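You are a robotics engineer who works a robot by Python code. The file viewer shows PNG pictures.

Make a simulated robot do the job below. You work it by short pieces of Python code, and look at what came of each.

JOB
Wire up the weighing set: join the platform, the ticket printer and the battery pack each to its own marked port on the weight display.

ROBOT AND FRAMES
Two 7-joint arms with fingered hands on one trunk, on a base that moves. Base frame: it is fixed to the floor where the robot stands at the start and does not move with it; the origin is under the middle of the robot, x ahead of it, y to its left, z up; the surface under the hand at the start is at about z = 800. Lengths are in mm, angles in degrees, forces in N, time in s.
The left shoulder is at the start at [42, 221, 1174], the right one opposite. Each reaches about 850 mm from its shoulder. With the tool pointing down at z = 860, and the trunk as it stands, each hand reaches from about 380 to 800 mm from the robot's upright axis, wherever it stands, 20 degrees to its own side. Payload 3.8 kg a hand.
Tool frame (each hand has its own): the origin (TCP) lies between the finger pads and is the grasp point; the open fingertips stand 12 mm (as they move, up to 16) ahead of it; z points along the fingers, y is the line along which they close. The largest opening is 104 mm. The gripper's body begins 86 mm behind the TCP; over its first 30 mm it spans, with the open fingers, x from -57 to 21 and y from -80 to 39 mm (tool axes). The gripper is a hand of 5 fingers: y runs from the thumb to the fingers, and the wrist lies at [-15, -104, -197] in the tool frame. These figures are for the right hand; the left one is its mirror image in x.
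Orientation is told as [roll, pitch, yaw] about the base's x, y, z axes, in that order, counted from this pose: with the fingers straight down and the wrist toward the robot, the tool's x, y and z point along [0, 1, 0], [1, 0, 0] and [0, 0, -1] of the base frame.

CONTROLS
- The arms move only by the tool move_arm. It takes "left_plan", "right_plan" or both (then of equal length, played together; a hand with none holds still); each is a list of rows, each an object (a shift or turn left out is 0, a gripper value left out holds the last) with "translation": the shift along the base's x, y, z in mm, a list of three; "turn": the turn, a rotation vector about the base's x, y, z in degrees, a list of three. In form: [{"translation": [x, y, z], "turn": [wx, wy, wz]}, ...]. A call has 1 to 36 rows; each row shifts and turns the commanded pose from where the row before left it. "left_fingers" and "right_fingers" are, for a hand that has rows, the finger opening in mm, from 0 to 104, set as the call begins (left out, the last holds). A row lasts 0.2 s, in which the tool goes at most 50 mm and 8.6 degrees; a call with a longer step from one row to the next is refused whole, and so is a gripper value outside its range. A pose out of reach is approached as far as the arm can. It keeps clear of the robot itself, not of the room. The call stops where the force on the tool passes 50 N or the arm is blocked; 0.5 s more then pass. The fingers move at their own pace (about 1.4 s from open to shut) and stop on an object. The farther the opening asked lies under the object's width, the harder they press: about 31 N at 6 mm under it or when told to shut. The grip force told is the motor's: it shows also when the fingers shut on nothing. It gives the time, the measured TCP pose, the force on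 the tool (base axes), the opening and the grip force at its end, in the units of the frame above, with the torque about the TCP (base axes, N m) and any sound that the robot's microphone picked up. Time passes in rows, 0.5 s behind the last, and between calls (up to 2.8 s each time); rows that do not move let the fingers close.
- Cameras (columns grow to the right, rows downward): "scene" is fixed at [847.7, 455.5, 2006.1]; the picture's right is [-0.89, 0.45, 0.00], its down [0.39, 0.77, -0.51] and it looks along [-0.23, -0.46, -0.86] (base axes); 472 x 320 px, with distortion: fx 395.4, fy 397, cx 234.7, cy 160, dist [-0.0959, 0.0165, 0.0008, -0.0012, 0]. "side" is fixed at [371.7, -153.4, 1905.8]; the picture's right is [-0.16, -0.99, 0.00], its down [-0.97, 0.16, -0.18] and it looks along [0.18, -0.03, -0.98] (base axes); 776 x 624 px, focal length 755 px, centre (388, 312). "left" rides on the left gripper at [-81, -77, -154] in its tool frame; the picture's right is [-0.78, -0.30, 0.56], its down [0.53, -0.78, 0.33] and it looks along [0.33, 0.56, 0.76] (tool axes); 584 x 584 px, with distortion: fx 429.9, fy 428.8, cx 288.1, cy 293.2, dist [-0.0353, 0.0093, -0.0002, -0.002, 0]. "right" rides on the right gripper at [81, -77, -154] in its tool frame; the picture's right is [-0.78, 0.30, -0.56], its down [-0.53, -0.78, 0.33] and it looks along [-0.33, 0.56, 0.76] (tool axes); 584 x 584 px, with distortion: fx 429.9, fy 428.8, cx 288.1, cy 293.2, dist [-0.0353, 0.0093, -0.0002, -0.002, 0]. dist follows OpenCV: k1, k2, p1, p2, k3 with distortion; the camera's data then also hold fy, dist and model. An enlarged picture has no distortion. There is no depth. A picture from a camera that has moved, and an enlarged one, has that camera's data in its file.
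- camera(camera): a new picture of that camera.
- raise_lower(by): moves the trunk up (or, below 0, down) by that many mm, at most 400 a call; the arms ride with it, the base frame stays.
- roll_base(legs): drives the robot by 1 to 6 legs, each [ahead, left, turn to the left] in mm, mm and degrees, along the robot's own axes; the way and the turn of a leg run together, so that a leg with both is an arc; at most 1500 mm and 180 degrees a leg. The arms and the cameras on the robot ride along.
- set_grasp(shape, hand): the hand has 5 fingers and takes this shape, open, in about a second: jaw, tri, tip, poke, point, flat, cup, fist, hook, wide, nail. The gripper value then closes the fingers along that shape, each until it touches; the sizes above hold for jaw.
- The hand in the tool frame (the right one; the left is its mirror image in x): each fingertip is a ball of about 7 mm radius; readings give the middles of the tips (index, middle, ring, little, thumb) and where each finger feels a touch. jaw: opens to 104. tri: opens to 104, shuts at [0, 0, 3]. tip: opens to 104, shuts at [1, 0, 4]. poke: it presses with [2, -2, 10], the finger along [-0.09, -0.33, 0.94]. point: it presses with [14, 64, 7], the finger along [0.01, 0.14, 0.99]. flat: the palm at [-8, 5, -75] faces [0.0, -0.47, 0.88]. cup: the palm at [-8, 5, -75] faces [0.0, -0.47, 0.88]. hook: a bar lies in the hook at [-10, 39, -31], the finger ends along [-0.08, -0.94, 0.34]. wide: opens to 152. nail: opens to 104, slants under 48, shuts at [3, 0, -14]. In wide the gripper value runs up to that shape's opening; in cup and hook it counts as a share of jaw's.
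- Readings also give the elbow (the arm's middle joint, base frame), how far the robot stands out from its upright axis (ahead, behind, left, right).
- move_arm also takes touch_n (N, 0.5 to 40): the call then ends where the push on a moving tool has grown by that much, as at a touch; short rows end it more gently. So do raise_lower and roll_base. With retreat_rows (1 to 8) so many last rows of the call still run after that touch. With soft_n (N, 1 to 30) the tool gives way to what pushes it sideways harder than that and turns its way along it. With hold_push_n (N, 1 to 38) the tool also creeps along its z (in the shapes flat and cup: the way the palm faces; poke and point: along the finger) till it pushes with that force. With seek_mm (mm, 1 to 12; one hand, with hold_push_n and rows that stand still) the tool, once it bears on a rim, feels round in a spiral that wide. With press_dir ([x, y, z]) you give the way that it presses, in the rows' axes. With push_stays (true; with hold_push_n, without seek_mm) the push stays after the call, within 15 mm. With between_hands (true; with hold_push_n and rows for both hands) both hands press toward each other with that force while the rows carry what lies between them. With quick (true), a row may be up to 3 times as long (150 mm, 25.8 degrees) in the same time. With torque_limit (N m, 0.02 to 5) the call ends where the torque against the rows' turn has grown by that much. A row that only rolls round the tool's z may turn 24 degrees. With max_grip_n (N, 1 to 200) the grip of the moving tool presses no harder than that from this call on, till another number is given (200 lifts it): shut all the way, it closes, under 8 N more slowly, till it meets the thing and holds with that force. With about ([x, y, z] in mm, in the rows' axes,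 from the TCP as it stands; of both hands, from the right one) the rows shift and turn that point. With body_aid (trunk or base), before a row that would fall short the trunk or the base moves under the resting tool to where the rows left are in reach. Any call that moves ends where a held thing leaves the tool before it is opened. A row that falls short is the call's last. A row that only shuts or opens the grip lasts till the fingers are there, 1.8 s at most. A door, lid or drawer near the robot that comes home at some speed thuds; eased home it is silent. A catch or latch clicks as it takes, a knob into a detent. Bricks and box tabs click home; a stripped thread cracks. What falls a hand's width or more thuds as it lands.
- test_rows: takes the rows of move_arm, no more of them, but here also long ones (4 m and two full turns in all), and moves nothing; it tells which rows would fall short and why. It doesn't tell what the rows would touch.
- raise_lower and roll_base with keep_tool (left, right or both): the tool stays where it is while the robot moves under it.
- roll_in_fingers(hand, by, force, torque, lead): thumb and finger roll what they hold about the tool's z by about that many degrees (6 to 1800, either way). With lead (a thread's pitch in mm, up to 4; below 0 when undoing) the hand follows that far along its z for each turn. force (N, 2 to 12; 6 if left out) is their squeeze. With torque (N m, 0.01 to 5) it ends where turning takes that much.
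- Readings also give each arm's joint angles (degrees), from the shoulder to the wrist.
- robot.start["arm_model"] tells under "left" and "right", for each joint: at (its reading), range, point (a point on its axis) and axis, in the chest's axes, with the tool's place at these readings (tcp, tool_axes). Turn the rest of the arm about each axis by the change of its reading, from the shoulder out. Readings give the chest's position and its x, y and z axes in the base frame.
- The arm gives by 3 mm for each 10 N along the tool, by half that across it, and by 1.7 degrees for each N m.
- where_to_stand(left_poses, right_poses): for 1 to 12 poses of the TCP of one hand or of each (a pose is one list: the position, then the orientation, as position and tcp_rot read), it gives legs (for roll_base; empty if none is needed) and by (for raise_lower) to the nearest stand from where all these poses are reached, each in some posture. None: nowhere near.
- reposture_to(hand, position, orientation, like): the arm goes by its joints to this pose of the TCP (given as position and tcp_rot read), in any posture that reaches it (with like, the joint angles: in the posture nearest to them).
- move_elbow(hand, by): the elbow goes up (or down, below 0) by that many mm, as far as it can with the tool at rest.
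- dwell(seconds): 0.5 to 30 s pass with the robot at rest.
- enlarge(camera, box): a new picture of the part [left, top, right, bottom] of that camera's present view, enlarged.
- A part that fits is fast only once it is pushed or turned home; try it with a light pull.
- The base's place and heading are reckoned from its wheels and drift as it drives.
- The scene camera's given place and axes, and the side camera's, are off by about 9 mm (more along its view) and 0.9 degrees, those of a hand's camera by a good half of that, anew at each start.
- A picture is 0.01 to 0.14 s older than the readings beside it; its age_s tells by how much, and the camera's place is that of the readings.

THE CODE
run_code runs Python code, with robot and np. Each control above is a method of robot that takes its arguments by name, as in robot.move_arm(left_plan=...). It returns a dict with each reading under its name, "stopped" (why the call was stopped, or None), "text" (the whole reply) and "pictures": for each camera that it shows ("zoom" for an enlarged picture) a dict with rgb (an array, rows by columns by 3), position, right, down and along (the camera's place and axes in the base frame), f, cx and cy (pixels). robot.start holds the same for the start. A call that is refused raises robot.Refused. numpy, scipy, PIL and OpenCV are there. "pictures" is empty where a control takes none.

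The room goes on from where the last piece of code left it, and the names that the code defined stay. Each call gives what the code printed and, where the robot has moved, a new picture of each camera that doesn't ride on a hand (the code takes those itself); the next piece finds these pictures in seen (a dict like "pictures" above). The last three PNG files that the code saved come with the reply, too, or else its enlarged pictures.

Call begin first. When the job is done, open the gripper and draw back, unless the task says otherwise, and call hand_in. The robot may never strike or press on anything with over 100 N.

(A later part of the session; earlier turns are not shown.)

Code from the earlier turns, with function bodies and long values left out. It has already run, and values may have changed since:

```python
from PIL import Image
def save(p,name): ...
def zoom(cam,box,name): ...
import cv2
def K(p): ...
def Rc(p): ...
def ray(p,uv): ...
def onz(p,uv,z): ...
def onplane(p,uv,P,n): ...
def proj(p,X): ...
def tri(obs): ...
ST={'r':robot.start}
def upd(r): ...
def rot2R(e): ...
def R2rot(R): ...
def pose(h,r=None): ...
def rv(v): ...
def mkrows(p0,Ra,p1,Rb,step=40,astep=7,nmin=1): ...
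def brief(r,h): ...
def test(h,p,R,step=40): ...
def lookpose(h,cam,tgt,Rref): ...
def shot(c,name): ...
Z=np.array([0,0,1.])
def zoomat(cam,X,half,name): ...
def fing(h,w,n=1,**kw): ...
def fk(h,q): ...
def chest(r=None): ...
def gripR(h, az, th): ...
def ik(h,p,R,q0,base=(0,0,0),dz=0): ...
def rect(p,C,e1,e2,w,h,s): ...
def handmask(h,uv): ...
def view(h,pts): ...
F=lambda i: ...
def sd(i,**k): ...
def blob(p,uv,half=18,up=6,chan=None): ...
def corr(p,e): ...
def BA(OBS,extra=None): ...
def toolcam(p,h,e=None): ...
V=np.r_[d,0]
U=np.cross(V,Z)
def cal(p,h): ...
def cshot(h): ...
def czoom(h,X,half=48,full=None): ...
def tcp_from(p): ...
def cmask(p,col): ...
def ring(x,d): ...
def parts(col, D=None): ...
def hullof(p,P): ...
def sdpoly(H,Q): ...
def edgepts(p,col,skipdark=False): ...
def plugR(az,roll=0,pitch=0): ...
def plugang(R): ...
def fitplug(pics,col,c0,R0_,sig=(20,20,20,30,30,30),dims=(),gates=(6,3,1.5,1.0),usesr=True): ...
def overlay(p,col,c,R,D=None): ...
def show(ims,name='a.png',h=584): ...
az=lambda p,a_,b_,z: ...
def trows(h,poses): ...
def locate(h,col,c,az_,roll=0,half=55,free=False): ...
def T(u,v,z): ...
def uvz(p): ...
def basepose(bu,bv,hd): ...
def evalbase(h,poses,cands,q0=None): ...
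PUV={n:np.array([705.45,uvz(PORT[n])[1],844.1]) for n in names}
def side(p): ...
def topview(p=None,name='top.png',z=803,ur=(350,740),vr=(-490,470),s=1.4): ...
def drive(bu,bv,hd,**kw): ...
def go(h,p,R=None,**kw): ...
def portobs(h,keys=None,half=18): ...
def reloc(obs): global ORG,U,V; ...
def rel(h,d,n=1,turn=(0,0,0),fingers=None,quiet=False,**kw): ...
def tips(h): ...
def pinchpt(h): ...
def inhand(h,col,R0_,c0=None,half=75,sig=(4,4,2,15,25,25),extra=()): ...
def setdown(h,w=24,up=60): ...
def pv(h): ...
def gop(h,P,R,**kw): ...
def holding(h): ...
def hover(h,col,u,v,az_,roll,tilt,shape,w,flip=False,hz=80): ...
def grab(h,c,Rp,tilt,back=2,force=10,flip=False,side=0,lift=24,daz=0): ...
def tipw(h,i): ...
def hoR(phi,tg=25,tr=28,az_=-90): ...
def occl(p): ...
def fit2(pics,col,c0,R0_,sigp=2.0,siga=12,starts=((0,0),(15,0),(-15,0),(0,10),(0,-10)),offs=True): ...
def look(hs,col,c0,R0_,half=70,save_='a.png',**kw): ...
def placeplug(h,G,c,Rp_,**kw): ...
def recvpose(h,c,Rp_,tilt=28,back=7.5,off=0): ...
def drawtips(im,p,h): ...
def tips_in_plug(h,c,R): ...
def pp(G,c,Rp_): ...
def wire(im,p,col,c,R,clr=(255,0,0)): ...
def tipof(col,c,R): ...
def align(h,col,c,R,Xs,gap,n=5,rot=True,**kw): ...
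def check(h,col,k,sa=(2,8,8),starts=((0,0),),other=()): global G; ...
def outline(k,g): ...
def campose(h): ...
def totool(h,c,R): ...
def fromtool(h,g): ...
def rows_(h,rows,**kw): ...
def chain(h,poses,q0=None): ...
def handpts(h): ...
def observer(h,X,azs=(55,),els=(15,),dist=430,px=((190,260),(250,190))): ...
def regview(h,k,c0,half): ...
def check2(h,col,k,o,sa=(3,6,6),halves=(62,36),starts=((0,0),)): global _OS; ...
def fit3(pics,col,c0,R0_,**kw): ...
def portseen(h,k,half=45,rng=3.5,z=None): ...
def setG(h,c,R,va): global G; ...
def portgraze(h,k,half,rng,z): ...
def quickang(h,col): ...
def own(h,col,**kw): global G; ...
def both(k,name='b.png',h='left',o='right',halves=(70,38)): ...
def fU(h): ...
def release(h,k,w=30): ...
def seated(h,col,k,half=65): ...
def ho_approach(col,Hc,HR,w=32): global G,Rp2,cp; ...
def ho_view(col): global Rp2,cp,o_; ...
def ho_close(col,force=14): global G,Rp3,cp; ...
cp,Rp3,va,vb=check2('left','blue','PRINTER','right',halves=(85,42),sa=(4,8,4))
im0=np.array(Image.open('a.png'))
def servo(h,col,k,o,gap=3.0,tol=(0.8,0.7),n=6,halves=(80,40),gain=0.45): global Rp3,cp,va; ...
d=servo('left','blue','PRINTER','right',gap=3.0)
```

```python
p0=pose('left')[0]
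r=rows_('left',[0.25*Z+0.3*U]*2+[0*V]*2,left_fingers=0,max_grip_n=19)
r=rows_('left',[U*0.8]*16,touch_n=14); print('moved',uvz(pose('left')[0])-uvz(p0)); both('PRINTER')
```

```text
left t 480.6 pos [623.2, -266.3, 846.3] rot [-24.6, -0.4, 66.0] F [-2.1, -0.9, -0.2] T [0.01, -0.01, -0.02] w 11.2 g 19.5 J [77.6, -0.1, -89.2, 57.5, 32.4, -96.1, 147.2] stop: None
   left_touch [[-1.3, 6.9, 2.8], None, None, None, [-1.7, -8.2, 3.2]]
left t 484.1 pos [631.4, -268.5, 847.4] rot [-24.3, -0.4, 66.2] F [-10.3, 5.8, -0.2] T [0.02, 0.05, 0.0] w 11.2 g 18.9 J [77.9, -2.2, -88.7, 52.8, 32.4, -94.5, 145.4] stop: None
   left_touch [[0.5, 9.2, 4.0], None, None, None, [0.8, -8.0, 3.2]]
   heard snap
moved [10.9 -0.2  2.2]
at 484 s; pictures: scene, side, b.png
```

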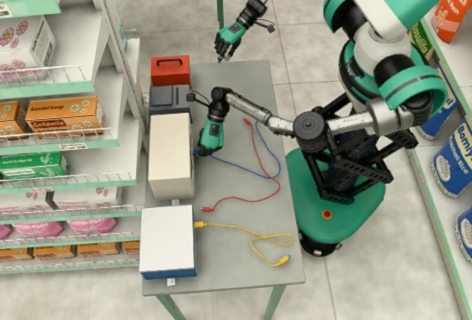

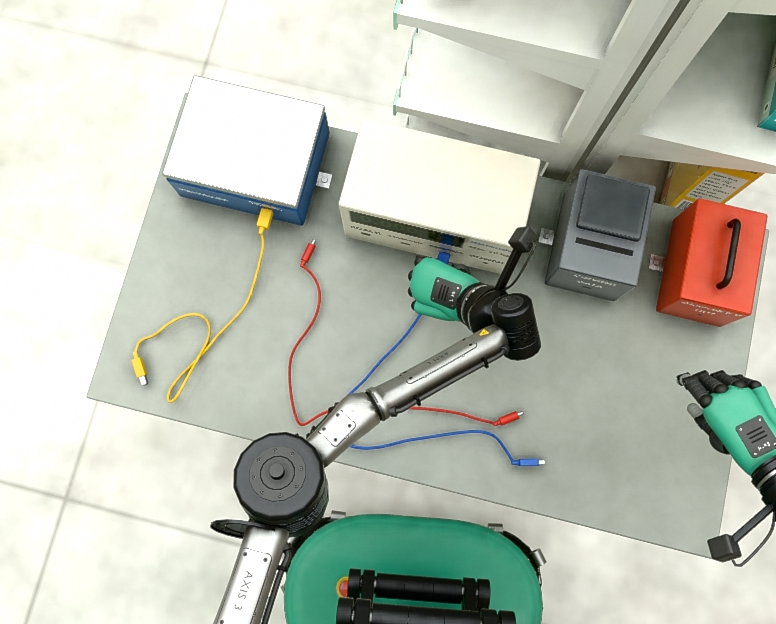

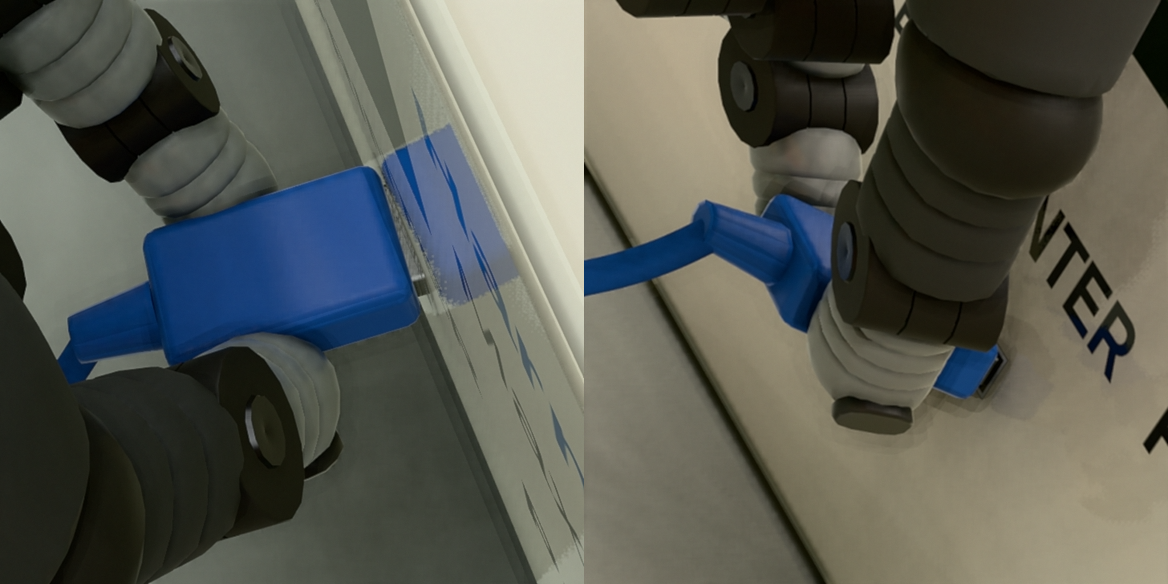

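```python
r=rows_('left',[-0.5*V+0.3*U]*4+[0.5*U]*5,touch_n=9); both('PRINTER')
release('left','PRINTER')
show([seated('left','blue','PRINTER'),czoom('right',T(690,-6,844),38)['rgb']])
```

```text
left t 486.3 pos [632.6, -271.2, 848.0] rot [-24.4, -0.4, 66.3] F [-12.7, 6.4, 1.8] T [0.0, 0.05, 0.13] w 11.2 g 19.3 J [77.9, -3.5, -88.5, 50.5, 32.4, -93.9, 144.9] stop: None
   left_touch [[-0.4, 9.6, 4.2], None, None, None, [3.4, -7.4, 2.7]]
pull 4.3 pinch [688.3  -8.6 844.1] None
seat [-1.7 -0.6 -0.2] [-0.1  7.6  2.9] (99, 0.11)
at 499 s; pictures: scene, side, b.png, a.png
```

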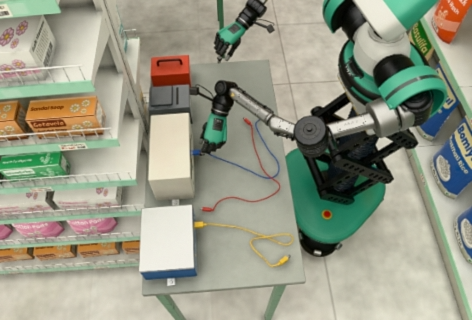

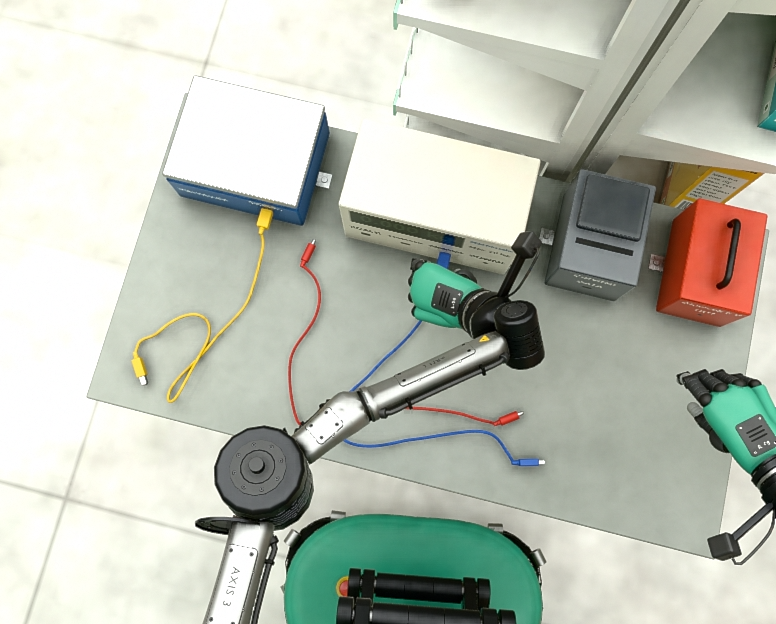

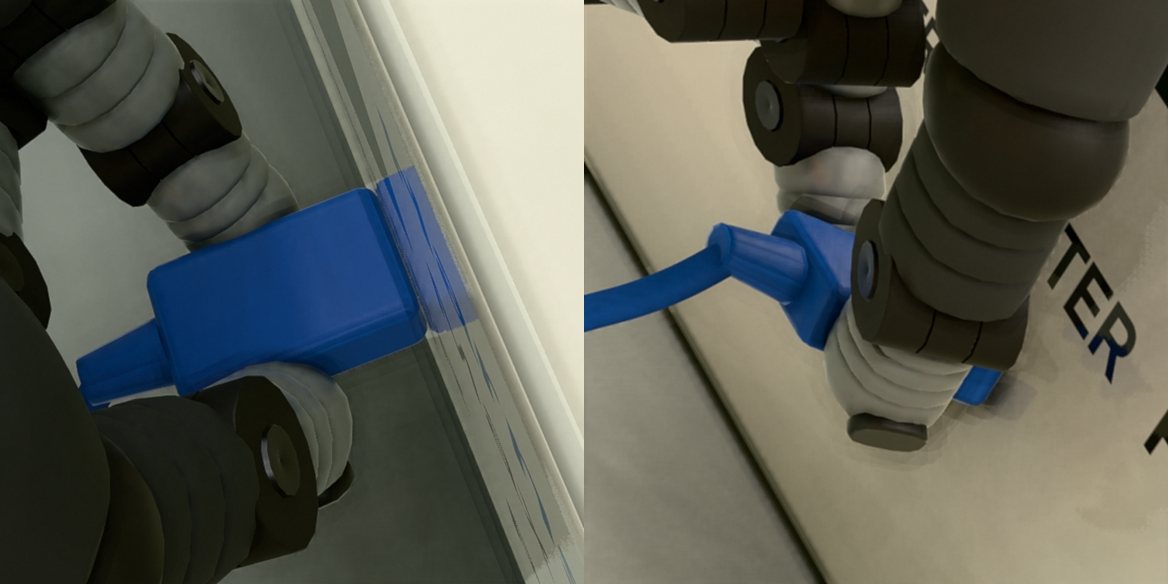

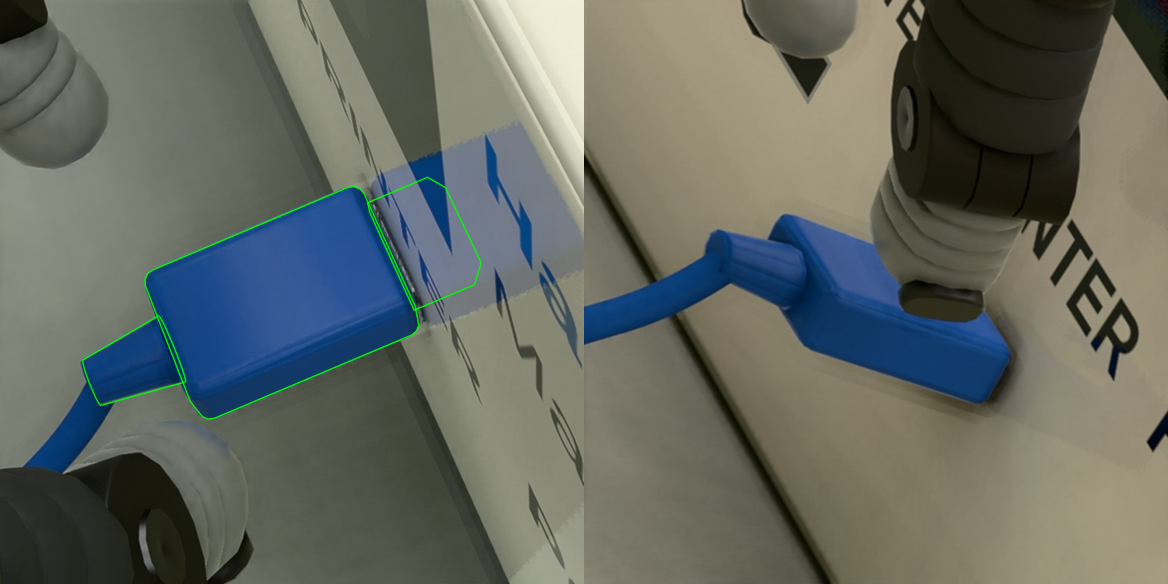

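```python
rel('left',-45*U+45*Z,n=4,quiet=True)
gop('left',T(610,195,910),gripR('left',-8,25),quiet=True)
c,Rp,z=hover('left','red',665,195,-8,0,25,'nail',24)
ok=grab('left',c,Rp,25)
if ok:
    for P,a_ in [((630,170,890),-20),((590,40,920),-55),((565,-90,870),-72),((565,-110,830),-72)]:
        r=gop('left',T(*P),gripR('left',a_,20),step=20,quiet=True)
        if r['stopped']: break
print(holding('left')); topview()
```

```text
plug [667.  195.1 806.2] [-10.3  -0.   -0. ] rms 0.15
touch True [None, None, None, None, [2.1, -22.2, -6.9]]
tips tool [[-2.5, 18.8, -14.8], [-2.7, -20.4, -15.2]] world [667.1 214.  808.5] [660.1 175.4 808.9]
tips tool [[-3.8, 8.8, -12.8], [-2.9, -13.2, -15.7]] world [667.4 203.9 807.1] [661.4 182.6 809.3]
left t 513.8 pos [693.7, -77.2, 817.2] rot [-25.1, -0.3, 57.1] F [0.5, 0.0, -1.0] T [-0.01, -0.02, -0.01] w 6.7 g 4.4 J [74.5, 33.6, -88.5, 77.9, 29.0, -77.8, 135.4] stop: None
   left_touch [[-3.3, 3.5, -12.9], None, None, None, [-1.6, -7.4, -14.2]]
tips tool [[-3.8, 8.8, -12.8], [-2.9, -13.2, -15.7]] world [669.5 204.1 830.4] [663.5 182.8 832.6]
holding True
True
at 521 s; pictures: scene, side, top.png
```

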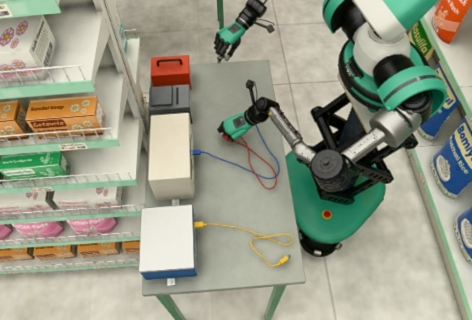

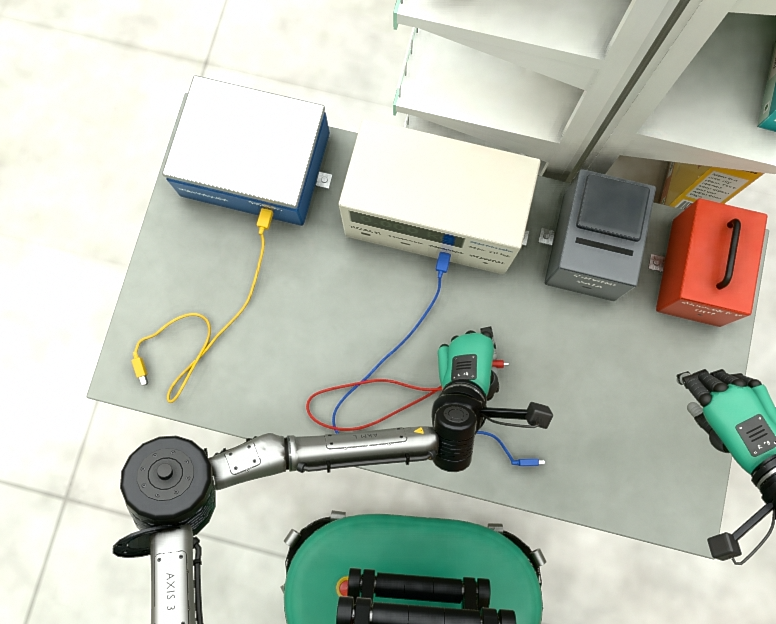

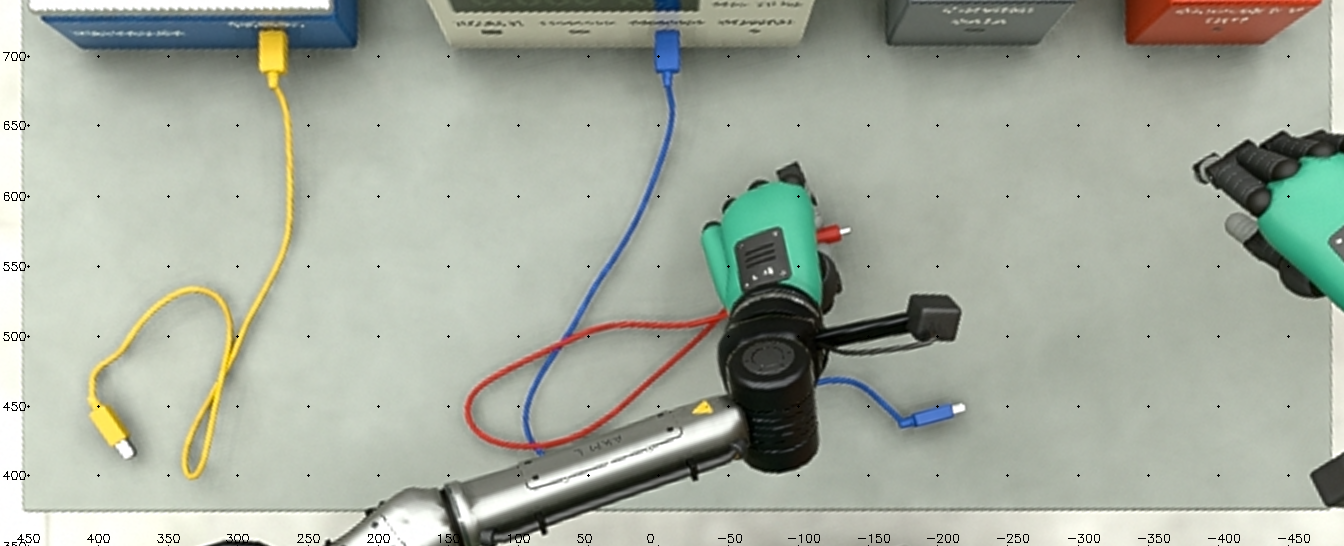

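```python
gop('left',T(600,-100,845),gripR('left',-65,20),step=15,quiet=True)
show([cshot('left')['rgb'],robot.enlarge(camera='scene',box=[180,80,310,200])['pictures']['zoom']['rgb'],cshot('right')['rgb']])
```

```text
at 522 s; pictures: scene, side
```

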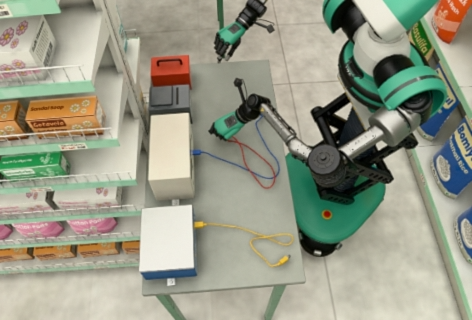

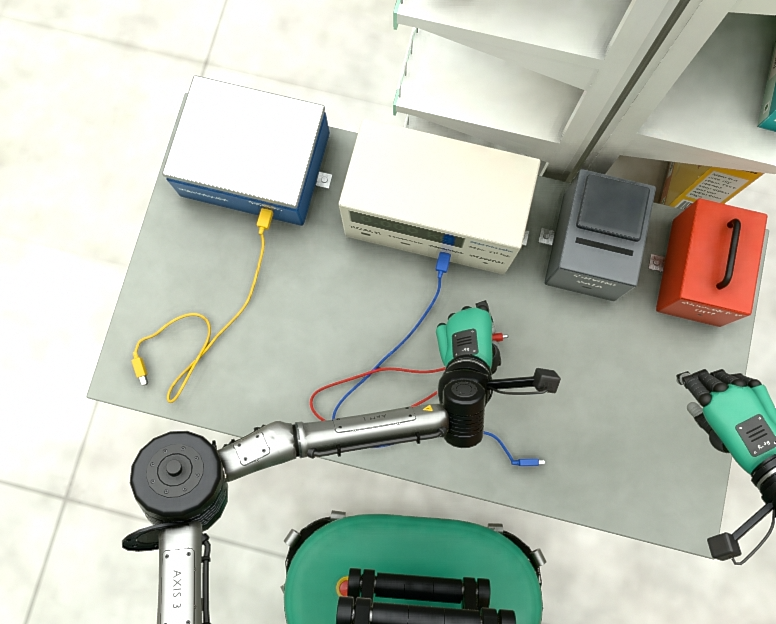

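View /workdir/runs/start0/a.png

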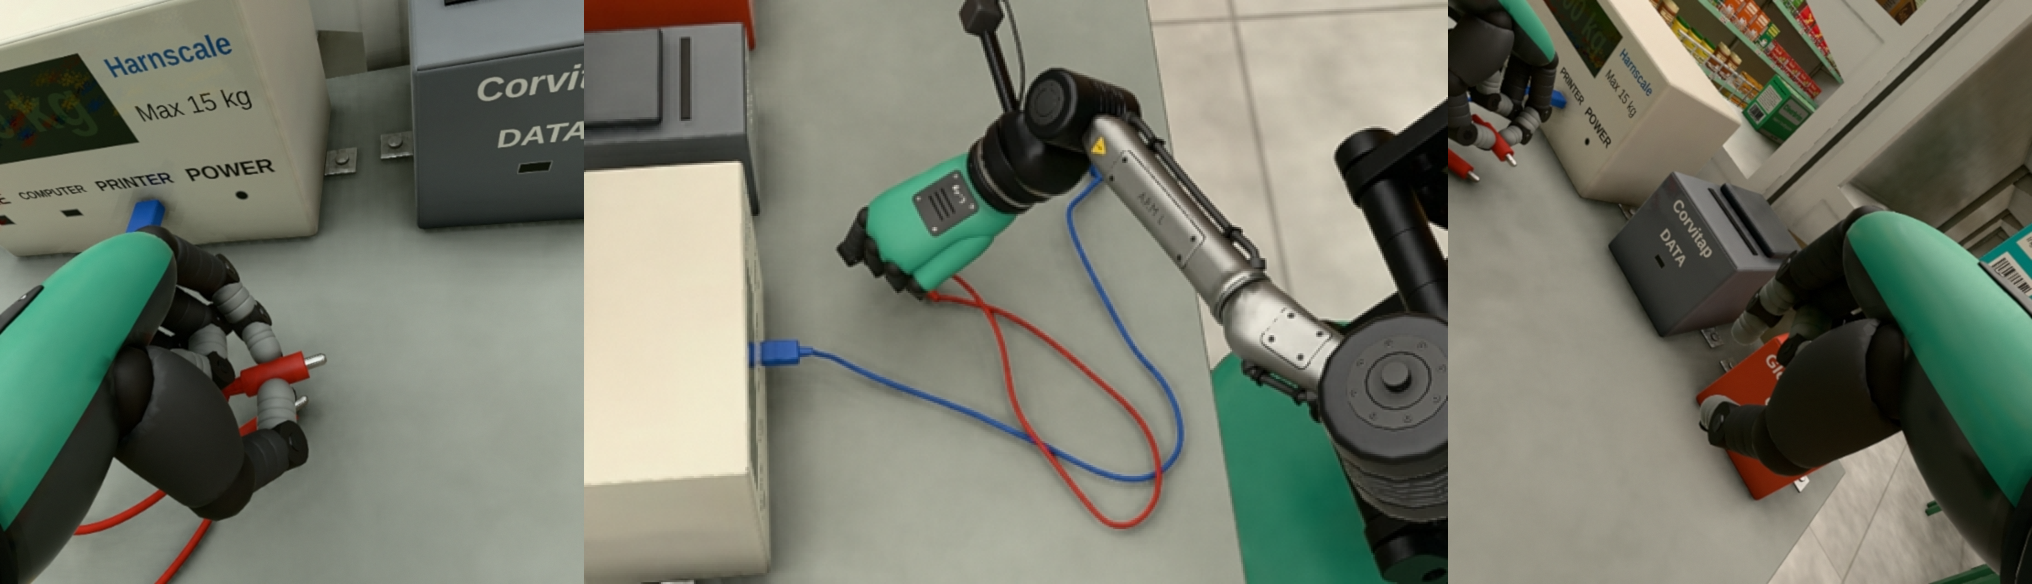

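```python
gop('left',T(545,-135,840),gripR('left',-75,20),step=15,quiet=True)
gop('left',T(540,-140,822),gripR('left',-75,20),step=10,quiet=True)
im=cshot('left')['rgb']
setdown('left',up=90)
gop('left',T(520,200,960),gripR('left',-80,20),quiet=True)
upd(robot.set_grasp(shape='tip',hand='left')); fing('left',28)
topview(ur=(350,720),vr=(-330,200),s=2.2)
```

```text
down at [ 539.9 -140.2  808. ] True
at 536 s; pictures: scene, side, top.png
```

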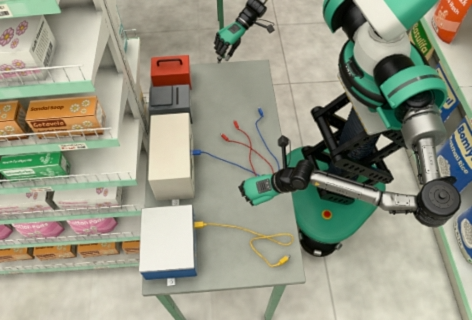

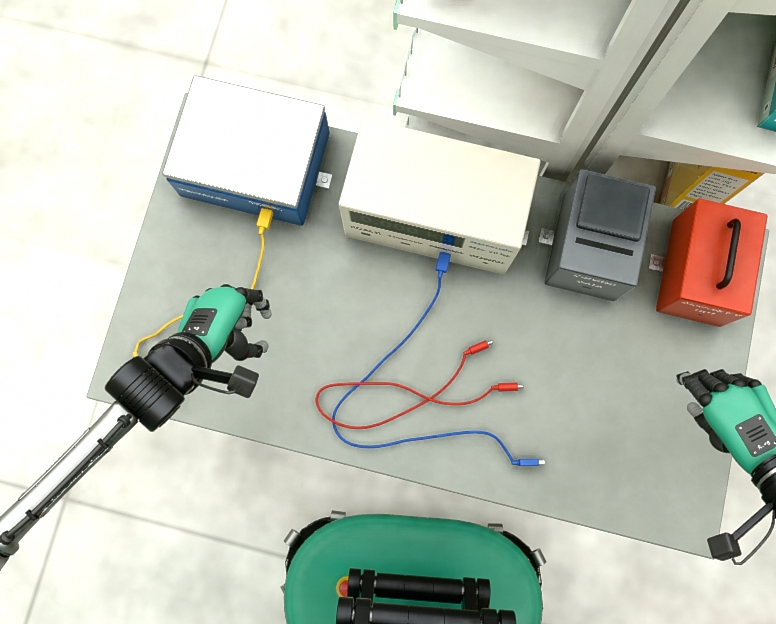

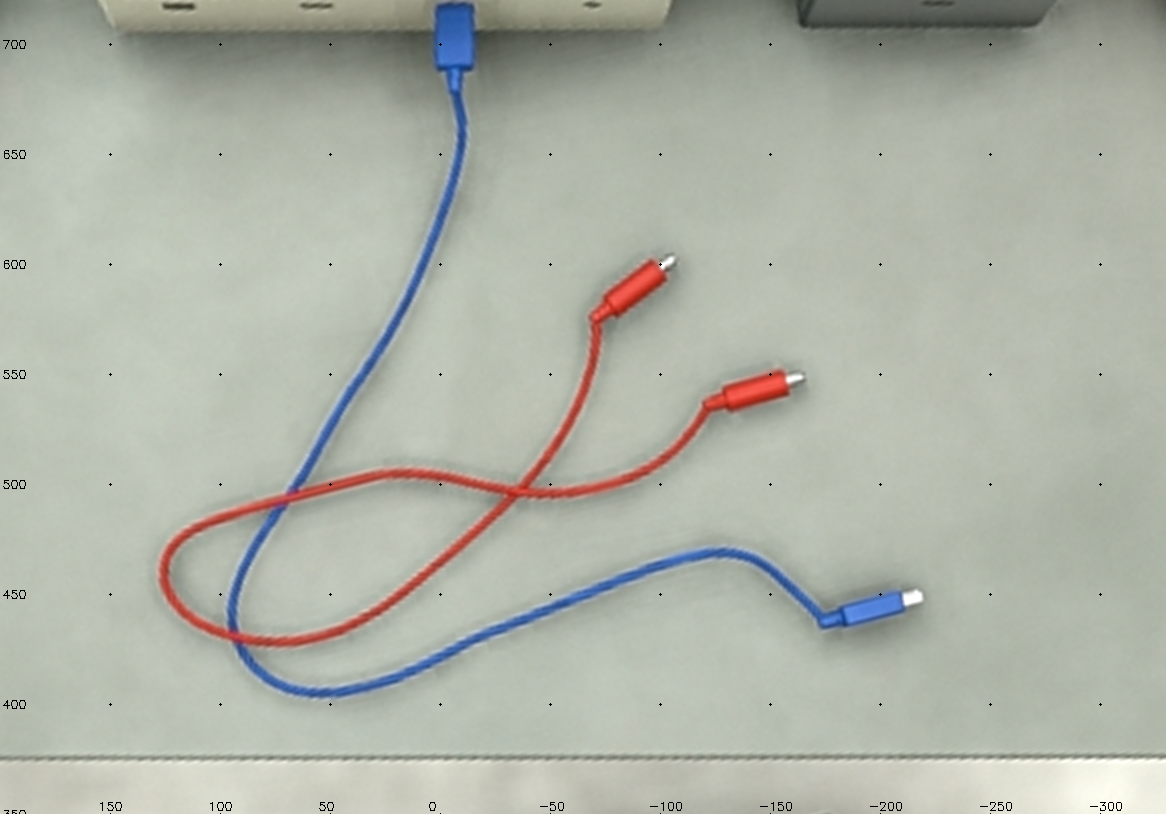

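```python
gop('right',T(545,-230,930),gripR('right',104,20),quiet=True)
c,Rp,z=hover('right','red',542,-143,-76,0,20,'nail',24,flip=True)
ok=grab('right',c,Rp,20,back=-6.5,force=10,flip=True)
Rp=plugR(plugang(Rp)[0],-90)
cp,Rp2,pics,ims=look(['right'],'red',c+24*Z,Rp,siga=np.array([.1,12,12])); G=totool('right',cp,Rp2); tips_in_plug('right',cp,Rp2)
show([overlay(z,'red',c,Rp),ims[0]])
Hc=T(555,-100,895); HR=plugR(-78,-50)
trows('right',[pp(G,T(550,-130,870),plugR(-76,-90)),pp(G,Hc,HR)])
P1,R1=recvpose('left',Hc,HR,off=110); P2,R2=recvpose('left',Hc,HR,off=0); trows('left',[(P1+30*V,R1),(P2,R2)]); print(uvz(P1))
```

```text
plug [ 541.4 -143.1  806.2] [-73.6  -0.    0. ] rms 0.1
touch True [None, None, None, None, [-2.1, -23.2, -7.5]]
tips tool [[1.5, 19.1, -13.9], [2.3, -20.1, -15.8]] world [ 562.7 -145.5  805. ] [ 525.1 -156.5  807.2]
tips tool [[3.8, 7.5, -14.2], [2.1, -12.9, -16.3]] world [ 551.4 -147.5  808. ] [ 532.5 -155.5  809.3]
right t 550.0 pos [443.9, -344.9, 816.9] rot [19.8, 0.0, -6.1] F [-0.2, 0.1, -0.1] T [0.01, 0.01, -0.03] w 5.7 g 4.0 J [39.7, 54.0, -57.0, 116.6, -142.9, 51.4, -119.9] stop: None
   right_touch [[3.0, 3.8, -11.5], None, None, None, [2.1, -8.3, -13.1]]
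tips tool [[4.0, 8.9, -13.2], [3.6, -12.3, -15.0]] world [ 550.9 -146.1  830.7] [ 530.9 -153.1  832.2]
holding True
seen [ 538.9 -143.3  827.9] [-76.6 -89.7  11.7] (90, 0.16, [-0.5, 2.2, -2.4, -0.0, 3.0, -11.7])
right tips in plug frame [ 6.  -1.5 11. ] [  8.4  -2.7 -10.1] mid [ 7.2 -2.1  0.5]
every row is in reach
right fingertips at the last pose, as now bent (base frame): [[482.0, -314.0, 903.0], [449.0, -341.0, 920.0], [446.0, -360.0, 918.0], [444.0, -372.0, 917.0], [464.0, -313.0, 890.0]]
every row is in reach
left fingertips at the last pose, as now bent (base frame): [[489.0, -301.0, 878.0], [510.0, -273.0, 924.0], [511.0, -255.0, 925.0], [513.0, -241.0, 926.0], [462.0, -296.0, 911.0]]
[617.8 -24.6 958.8]
at 550 s; pictures: scene, side, a.png
```

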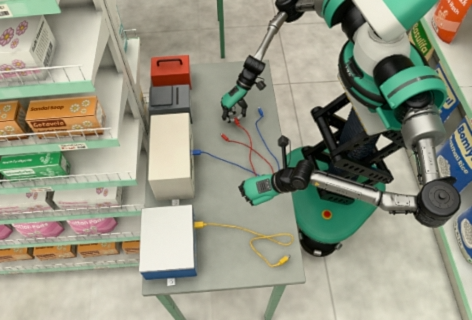

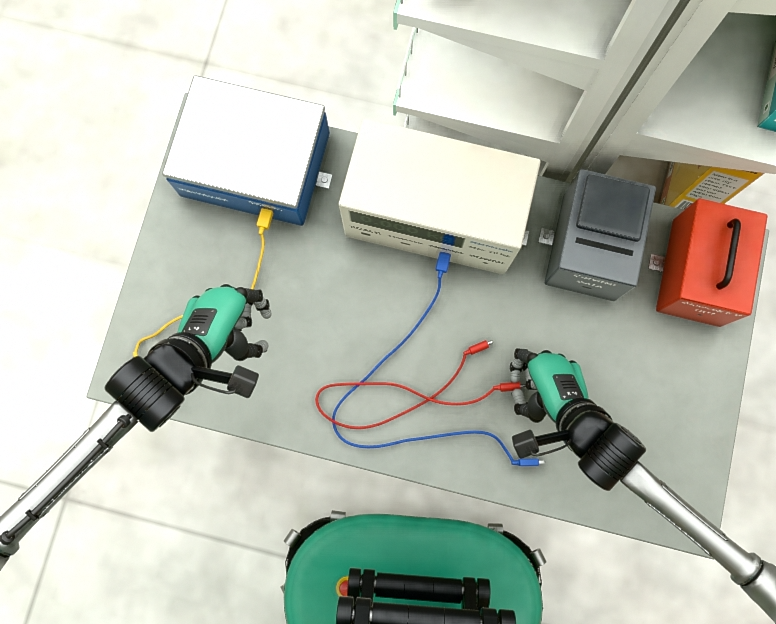

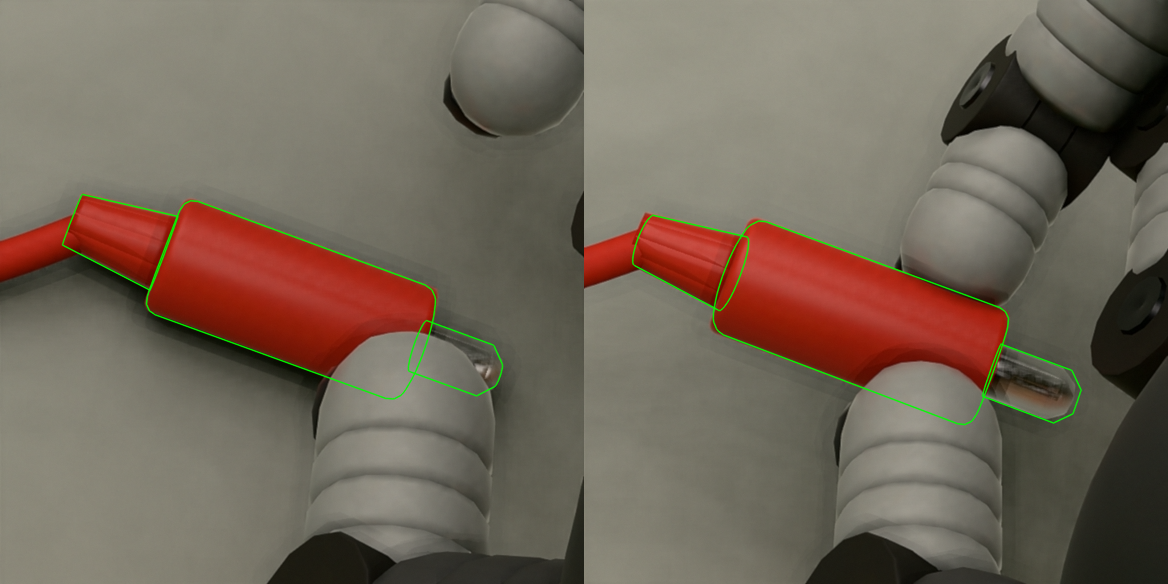

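```python
sd_=side(seen['side'])
for a_,b_ in [((394,112),(121,95)),((394,25),(122,50))]:
    pass
for zz in (900,1100,1300,1500): print(zz,uvz(onz(sd_,(396,112),zz)),uvz(onz(sd_,(394,27),zz)),uvz(onz(sd_,(640,150),zz)))
def ho_approach(col,Hc,HR,w=32,off0=110,sa=3):
    global G,cp,Rp2
    placeplug('right',G,Hc,HR,step=12,astep=4,quiet=True); upd(robot.dwell(seconds=1))
    cp,Rp2,pics,ims=look(['right'],col,*fromtool('right',G),save_=None,siga=np.array([sa,15,15]),sigp=2.5,starts=((0,0),(15,0),(-15,0),(0,12),(0,-12))); G=totool('right',cp,Rp2)
    P,R=recvpose('left',cp,Rp2,off=off0); go('left',P+40*V,R,fing=w,quiet=True)
    P,R=recvpose('left',cp,Rp2,off=40); go('left',P,R,step=15,quiet=True); upd(robot.dwell(seconds=0.7))
    cp,Rp2,pics,ims=look(['left','right'],col,cp,Rp2,starts=((0,0),(8,0),(-8,0),(0,8),(0,-8)),siga=np.array([sa,10,10]))
    G=totool('right',cp,Rp2)
def ho_in(col):
    P,R=recvpose('left',cp,Rp2,off=0); r=go('left',P,R,step=5,touch_n=4); upd(robot.dwell(seconds=0.7)); ho_view(col)
placeplug('right',G,T(540,-130,865),plugR(-76,-90,8),step=12,quiet=True)
ho_approach('red',T(530,-100,890),plugR(-80,-50,5),w=28,off0=60,sa=0.1)
show([cshot('left')['rgb'],cshot('right')['rgb']],'b.png')
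```

```text
900 [876.9 111.8 900. ] [1006.3  147.4  900. ] [ 906.9 -240.6  900. ]
1100 [ 783.8   91.3 1100. ] [ 887.8  119.9 1100. ] [ 808.  -191.8 1100. ]
1300 [ 690.7   70.9 1300. ] [ 769.3   92.5 1300. ] [ 709. -143. 1300.]
1500 [ 597.7   50.4 1500. ] [ 650.8   65.  1500. ] [ 610.   -94.2 1500. ]
seen [ 530.4 -101.2  891.2] [-82.  -49.8   8.3] (91, 0.22, [-0.3, 0.2, -0.0, -0.0, -0.8, -3.6])
seen [ 528.  -100.8  891.6] [-69.1 -50.9   1.6] (159, 0.23, [-0.6, -1.8, -1.5, -0.0, -5.6, 13.3, 1.9, -1.0, 0.3])
at 559 s; pictures: scene, side, a.png, b.png
```

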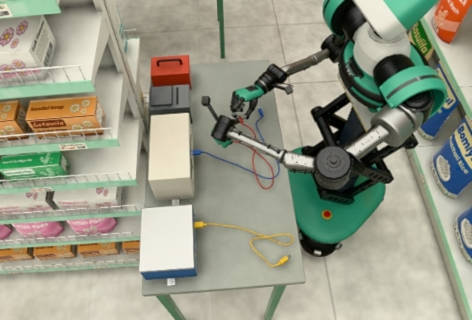

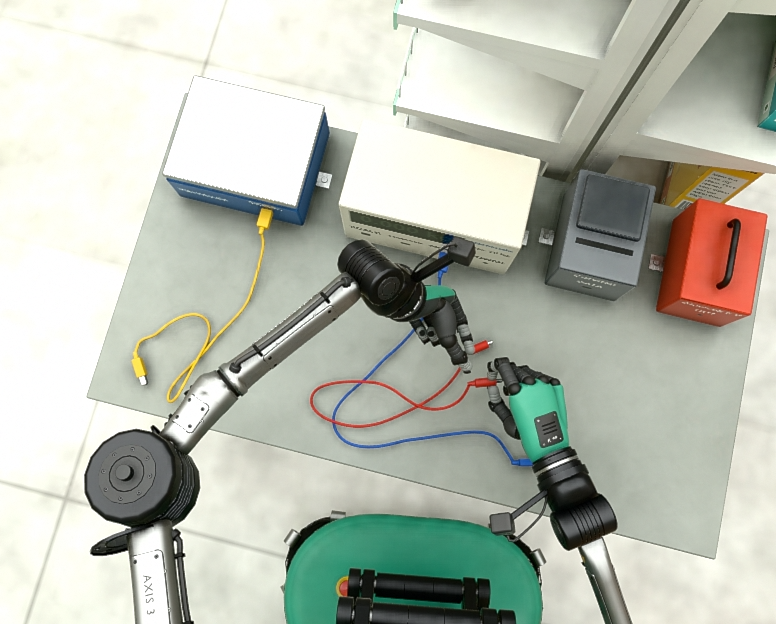

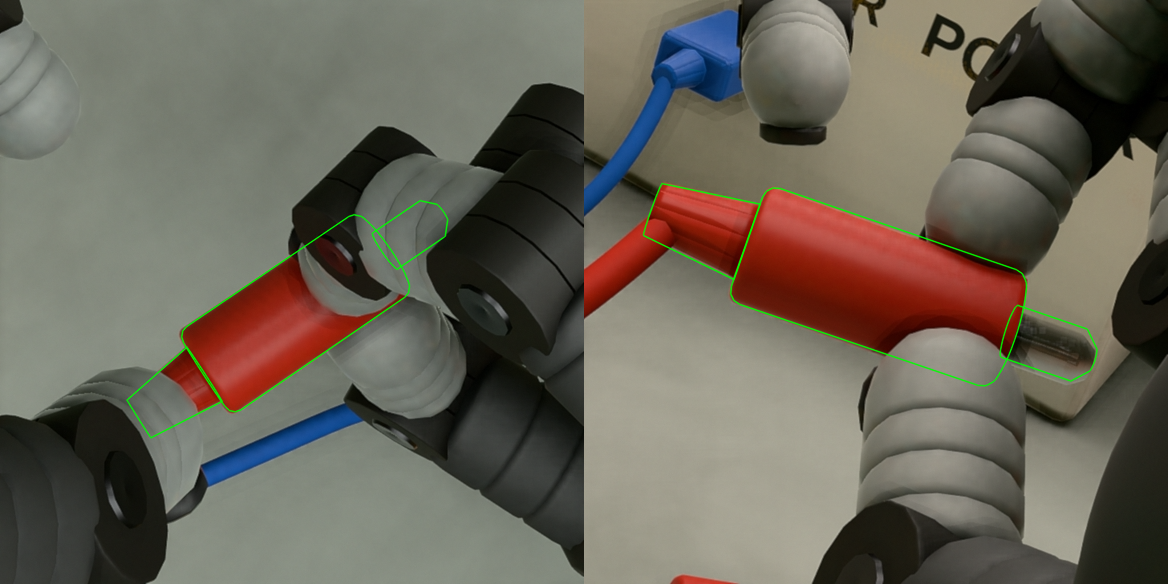

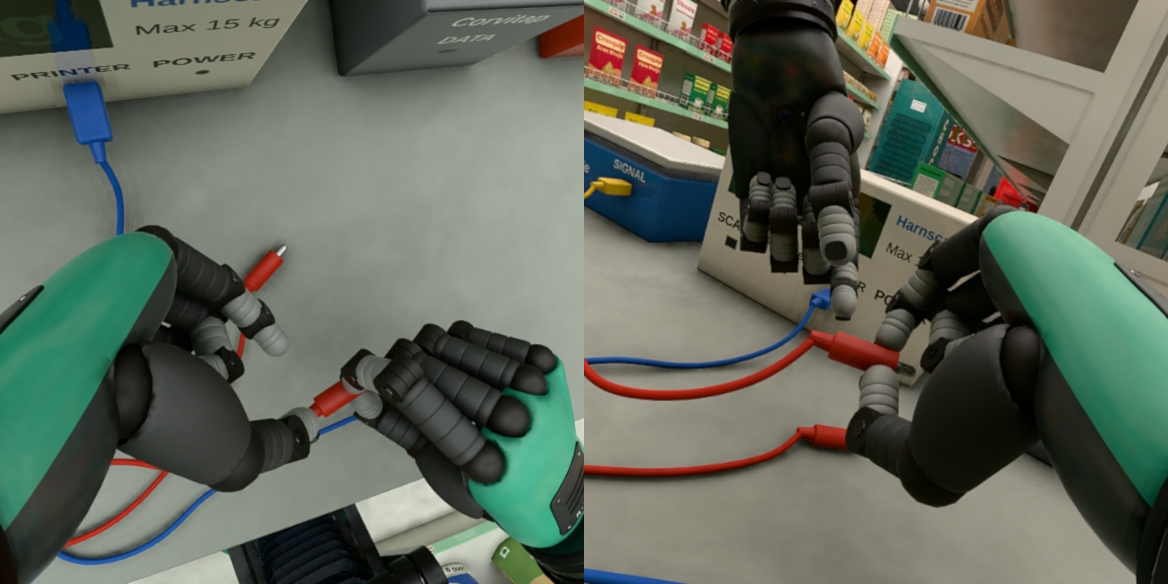

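```python
P,R=recvpose('left',cp,Rp2,off=22); go('left',P,R,step=10,astep=4,quiet=True); upd(robot.dwell(seconds=0.7))
cp,Rp2,pics,ims=look(['left','right'],'red',cp,Rp2,starts=((0,0),(0,8)),siga=np.array([.1,10,10]))
ho_in('red')
```

```text
seen [ 527.6 -100.9  891.8] [-69.1 -50.9   1.5] (160, 0.22, [-0.0, -0.5, -0.2, -0.0, 0.1, 0.1, 2.0, -1.0, 0.3])
left t 562.0 pos [450.7, -285.2, 892.7] rot [-30.2, 51.0, -3.2] F [-0.1, -0.5, 0.5] T [0.01, -0.01, 0.01] w 29.4 g 0.1 J [84.7, 29.5, -90.2, 87.1, 99.0, -65.6, 84.1] stop: None
   right_touch [[3.2, 3.7, -13.7], None, None, None, [1.9, -7.4, -13.9]]
seen [ 527.9 -100.8  891. ] [-69.4 -51.3   2.1] (130, 0.22, [-0.1, 0.9, -0.2, -0.4, -0.2, -0.6, 0.9, -0.7, 1.6])
left tips in plug frame [-8.6 20.7 -1. ] [ -9.2 -23.8  -0.2] mid [-8.9 -1.5 -0.6]
right tips in plug frame [ 9.4 -0.8 12.4] [ 9.1 -2.  -9.7] mid [ 9.2 -1.4  1.4]
at 563 s; pictures: scene, side, a.png, b.png
```

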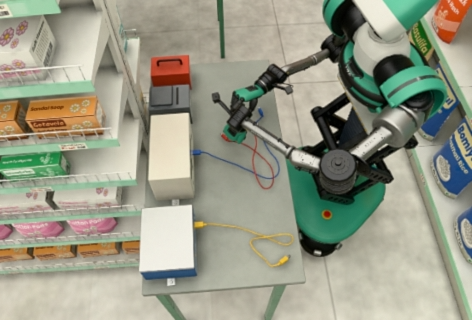

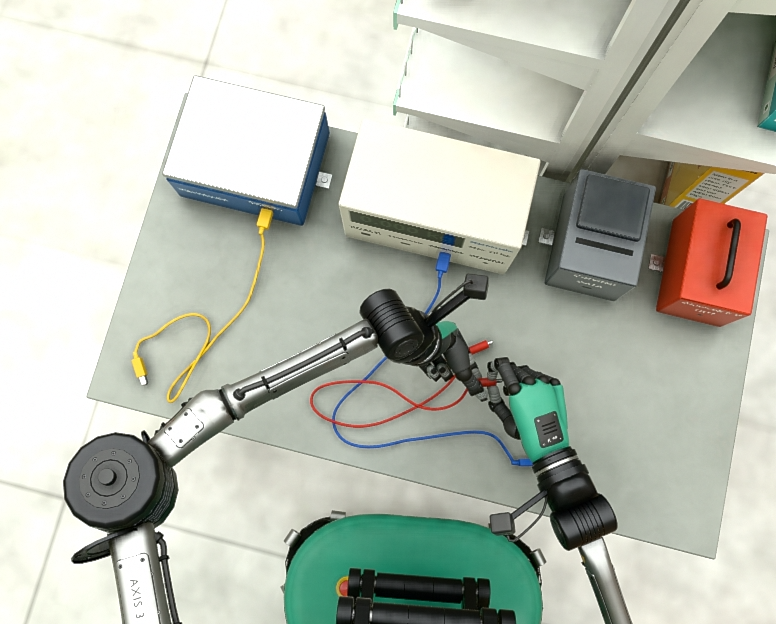

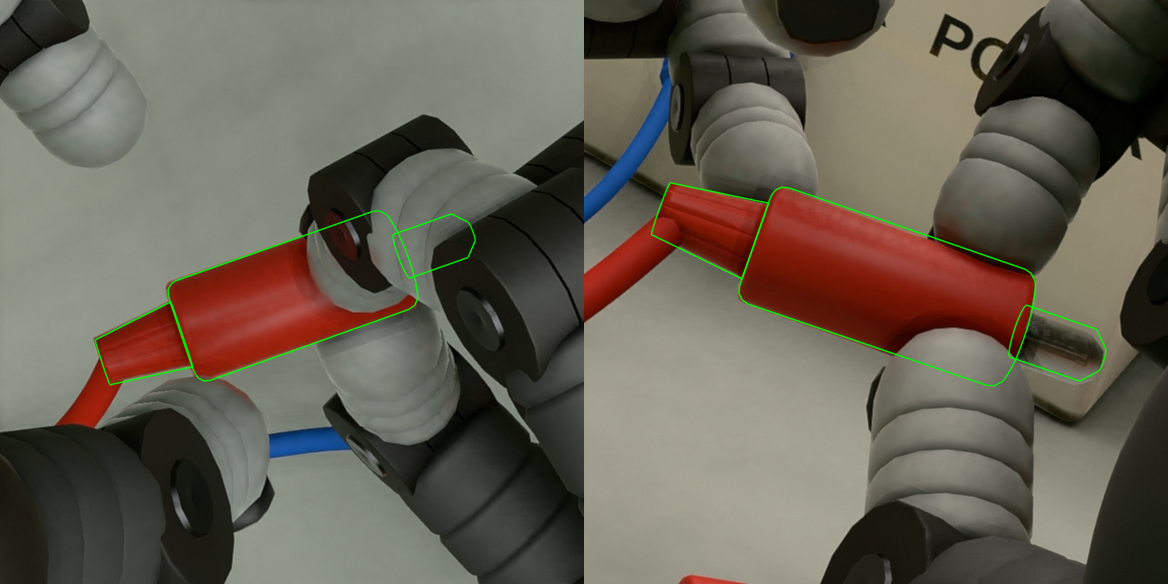

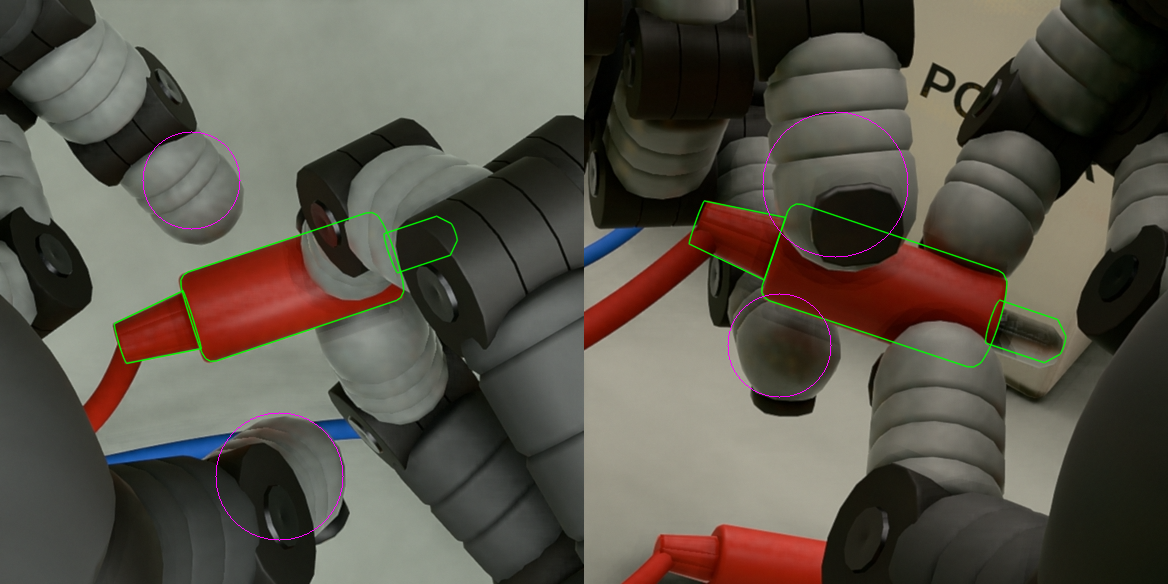

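```python
def ho_view(col):
    global cp,Rp2,o_
    pics=[]
    for h in('left','right'):
        z=czoom(h,cp,85); z['tgt']=cp; z['occ']=occl(z); pics.append(z)
    cp,Rp2,info,off=fit2(pics,col,cp,Rp2,starts=((0,0),),siga=np.array([.5,4,4])); ims=[overlay(z,col,cp+o,Rp2) for z,o in zip(pics,off)]
    P,R=tcp_from(pics[0]); t=[P+R@np.array(ST['r']['left_fingertips'][i]) for i in(0,4)]
    for im,p in zip(ims,pics):
        for X,r0 in zip(t,(7,8)):
            uv=proj(p,X); cv2.circle(im,(int(uv[0]),int(uv[1])),int(r0*p['f']/((X-p['position'])@p['along'])),(255,0,255),1)
    m=(t[0]+t[1])/2; o_=Rp2.T@(m-cp-off[1]); print('mid tips by left view',Rp2.T@(m-cp),'by right view',o_,info); show(ims,'b.png')
rel('left',2.2*Rp2[:,2]+1.0*Rp2[:,0]+1.0*Rp2[:,1],n=3,quiet=True); upd(robot.dwell(seconds=0.7)); ho_view('red')
```

```text
mid tips by left view [-7.5 -1.3  1.2] by right view [-9.1 -0.3 -0.6] (131, 0.19, [-0.9, 0.5, 0.0, -0.1, 0.2, 0.1, 0.7, -1.6, 1.9])
at 564 s; pictures: scene, side, b.png
```

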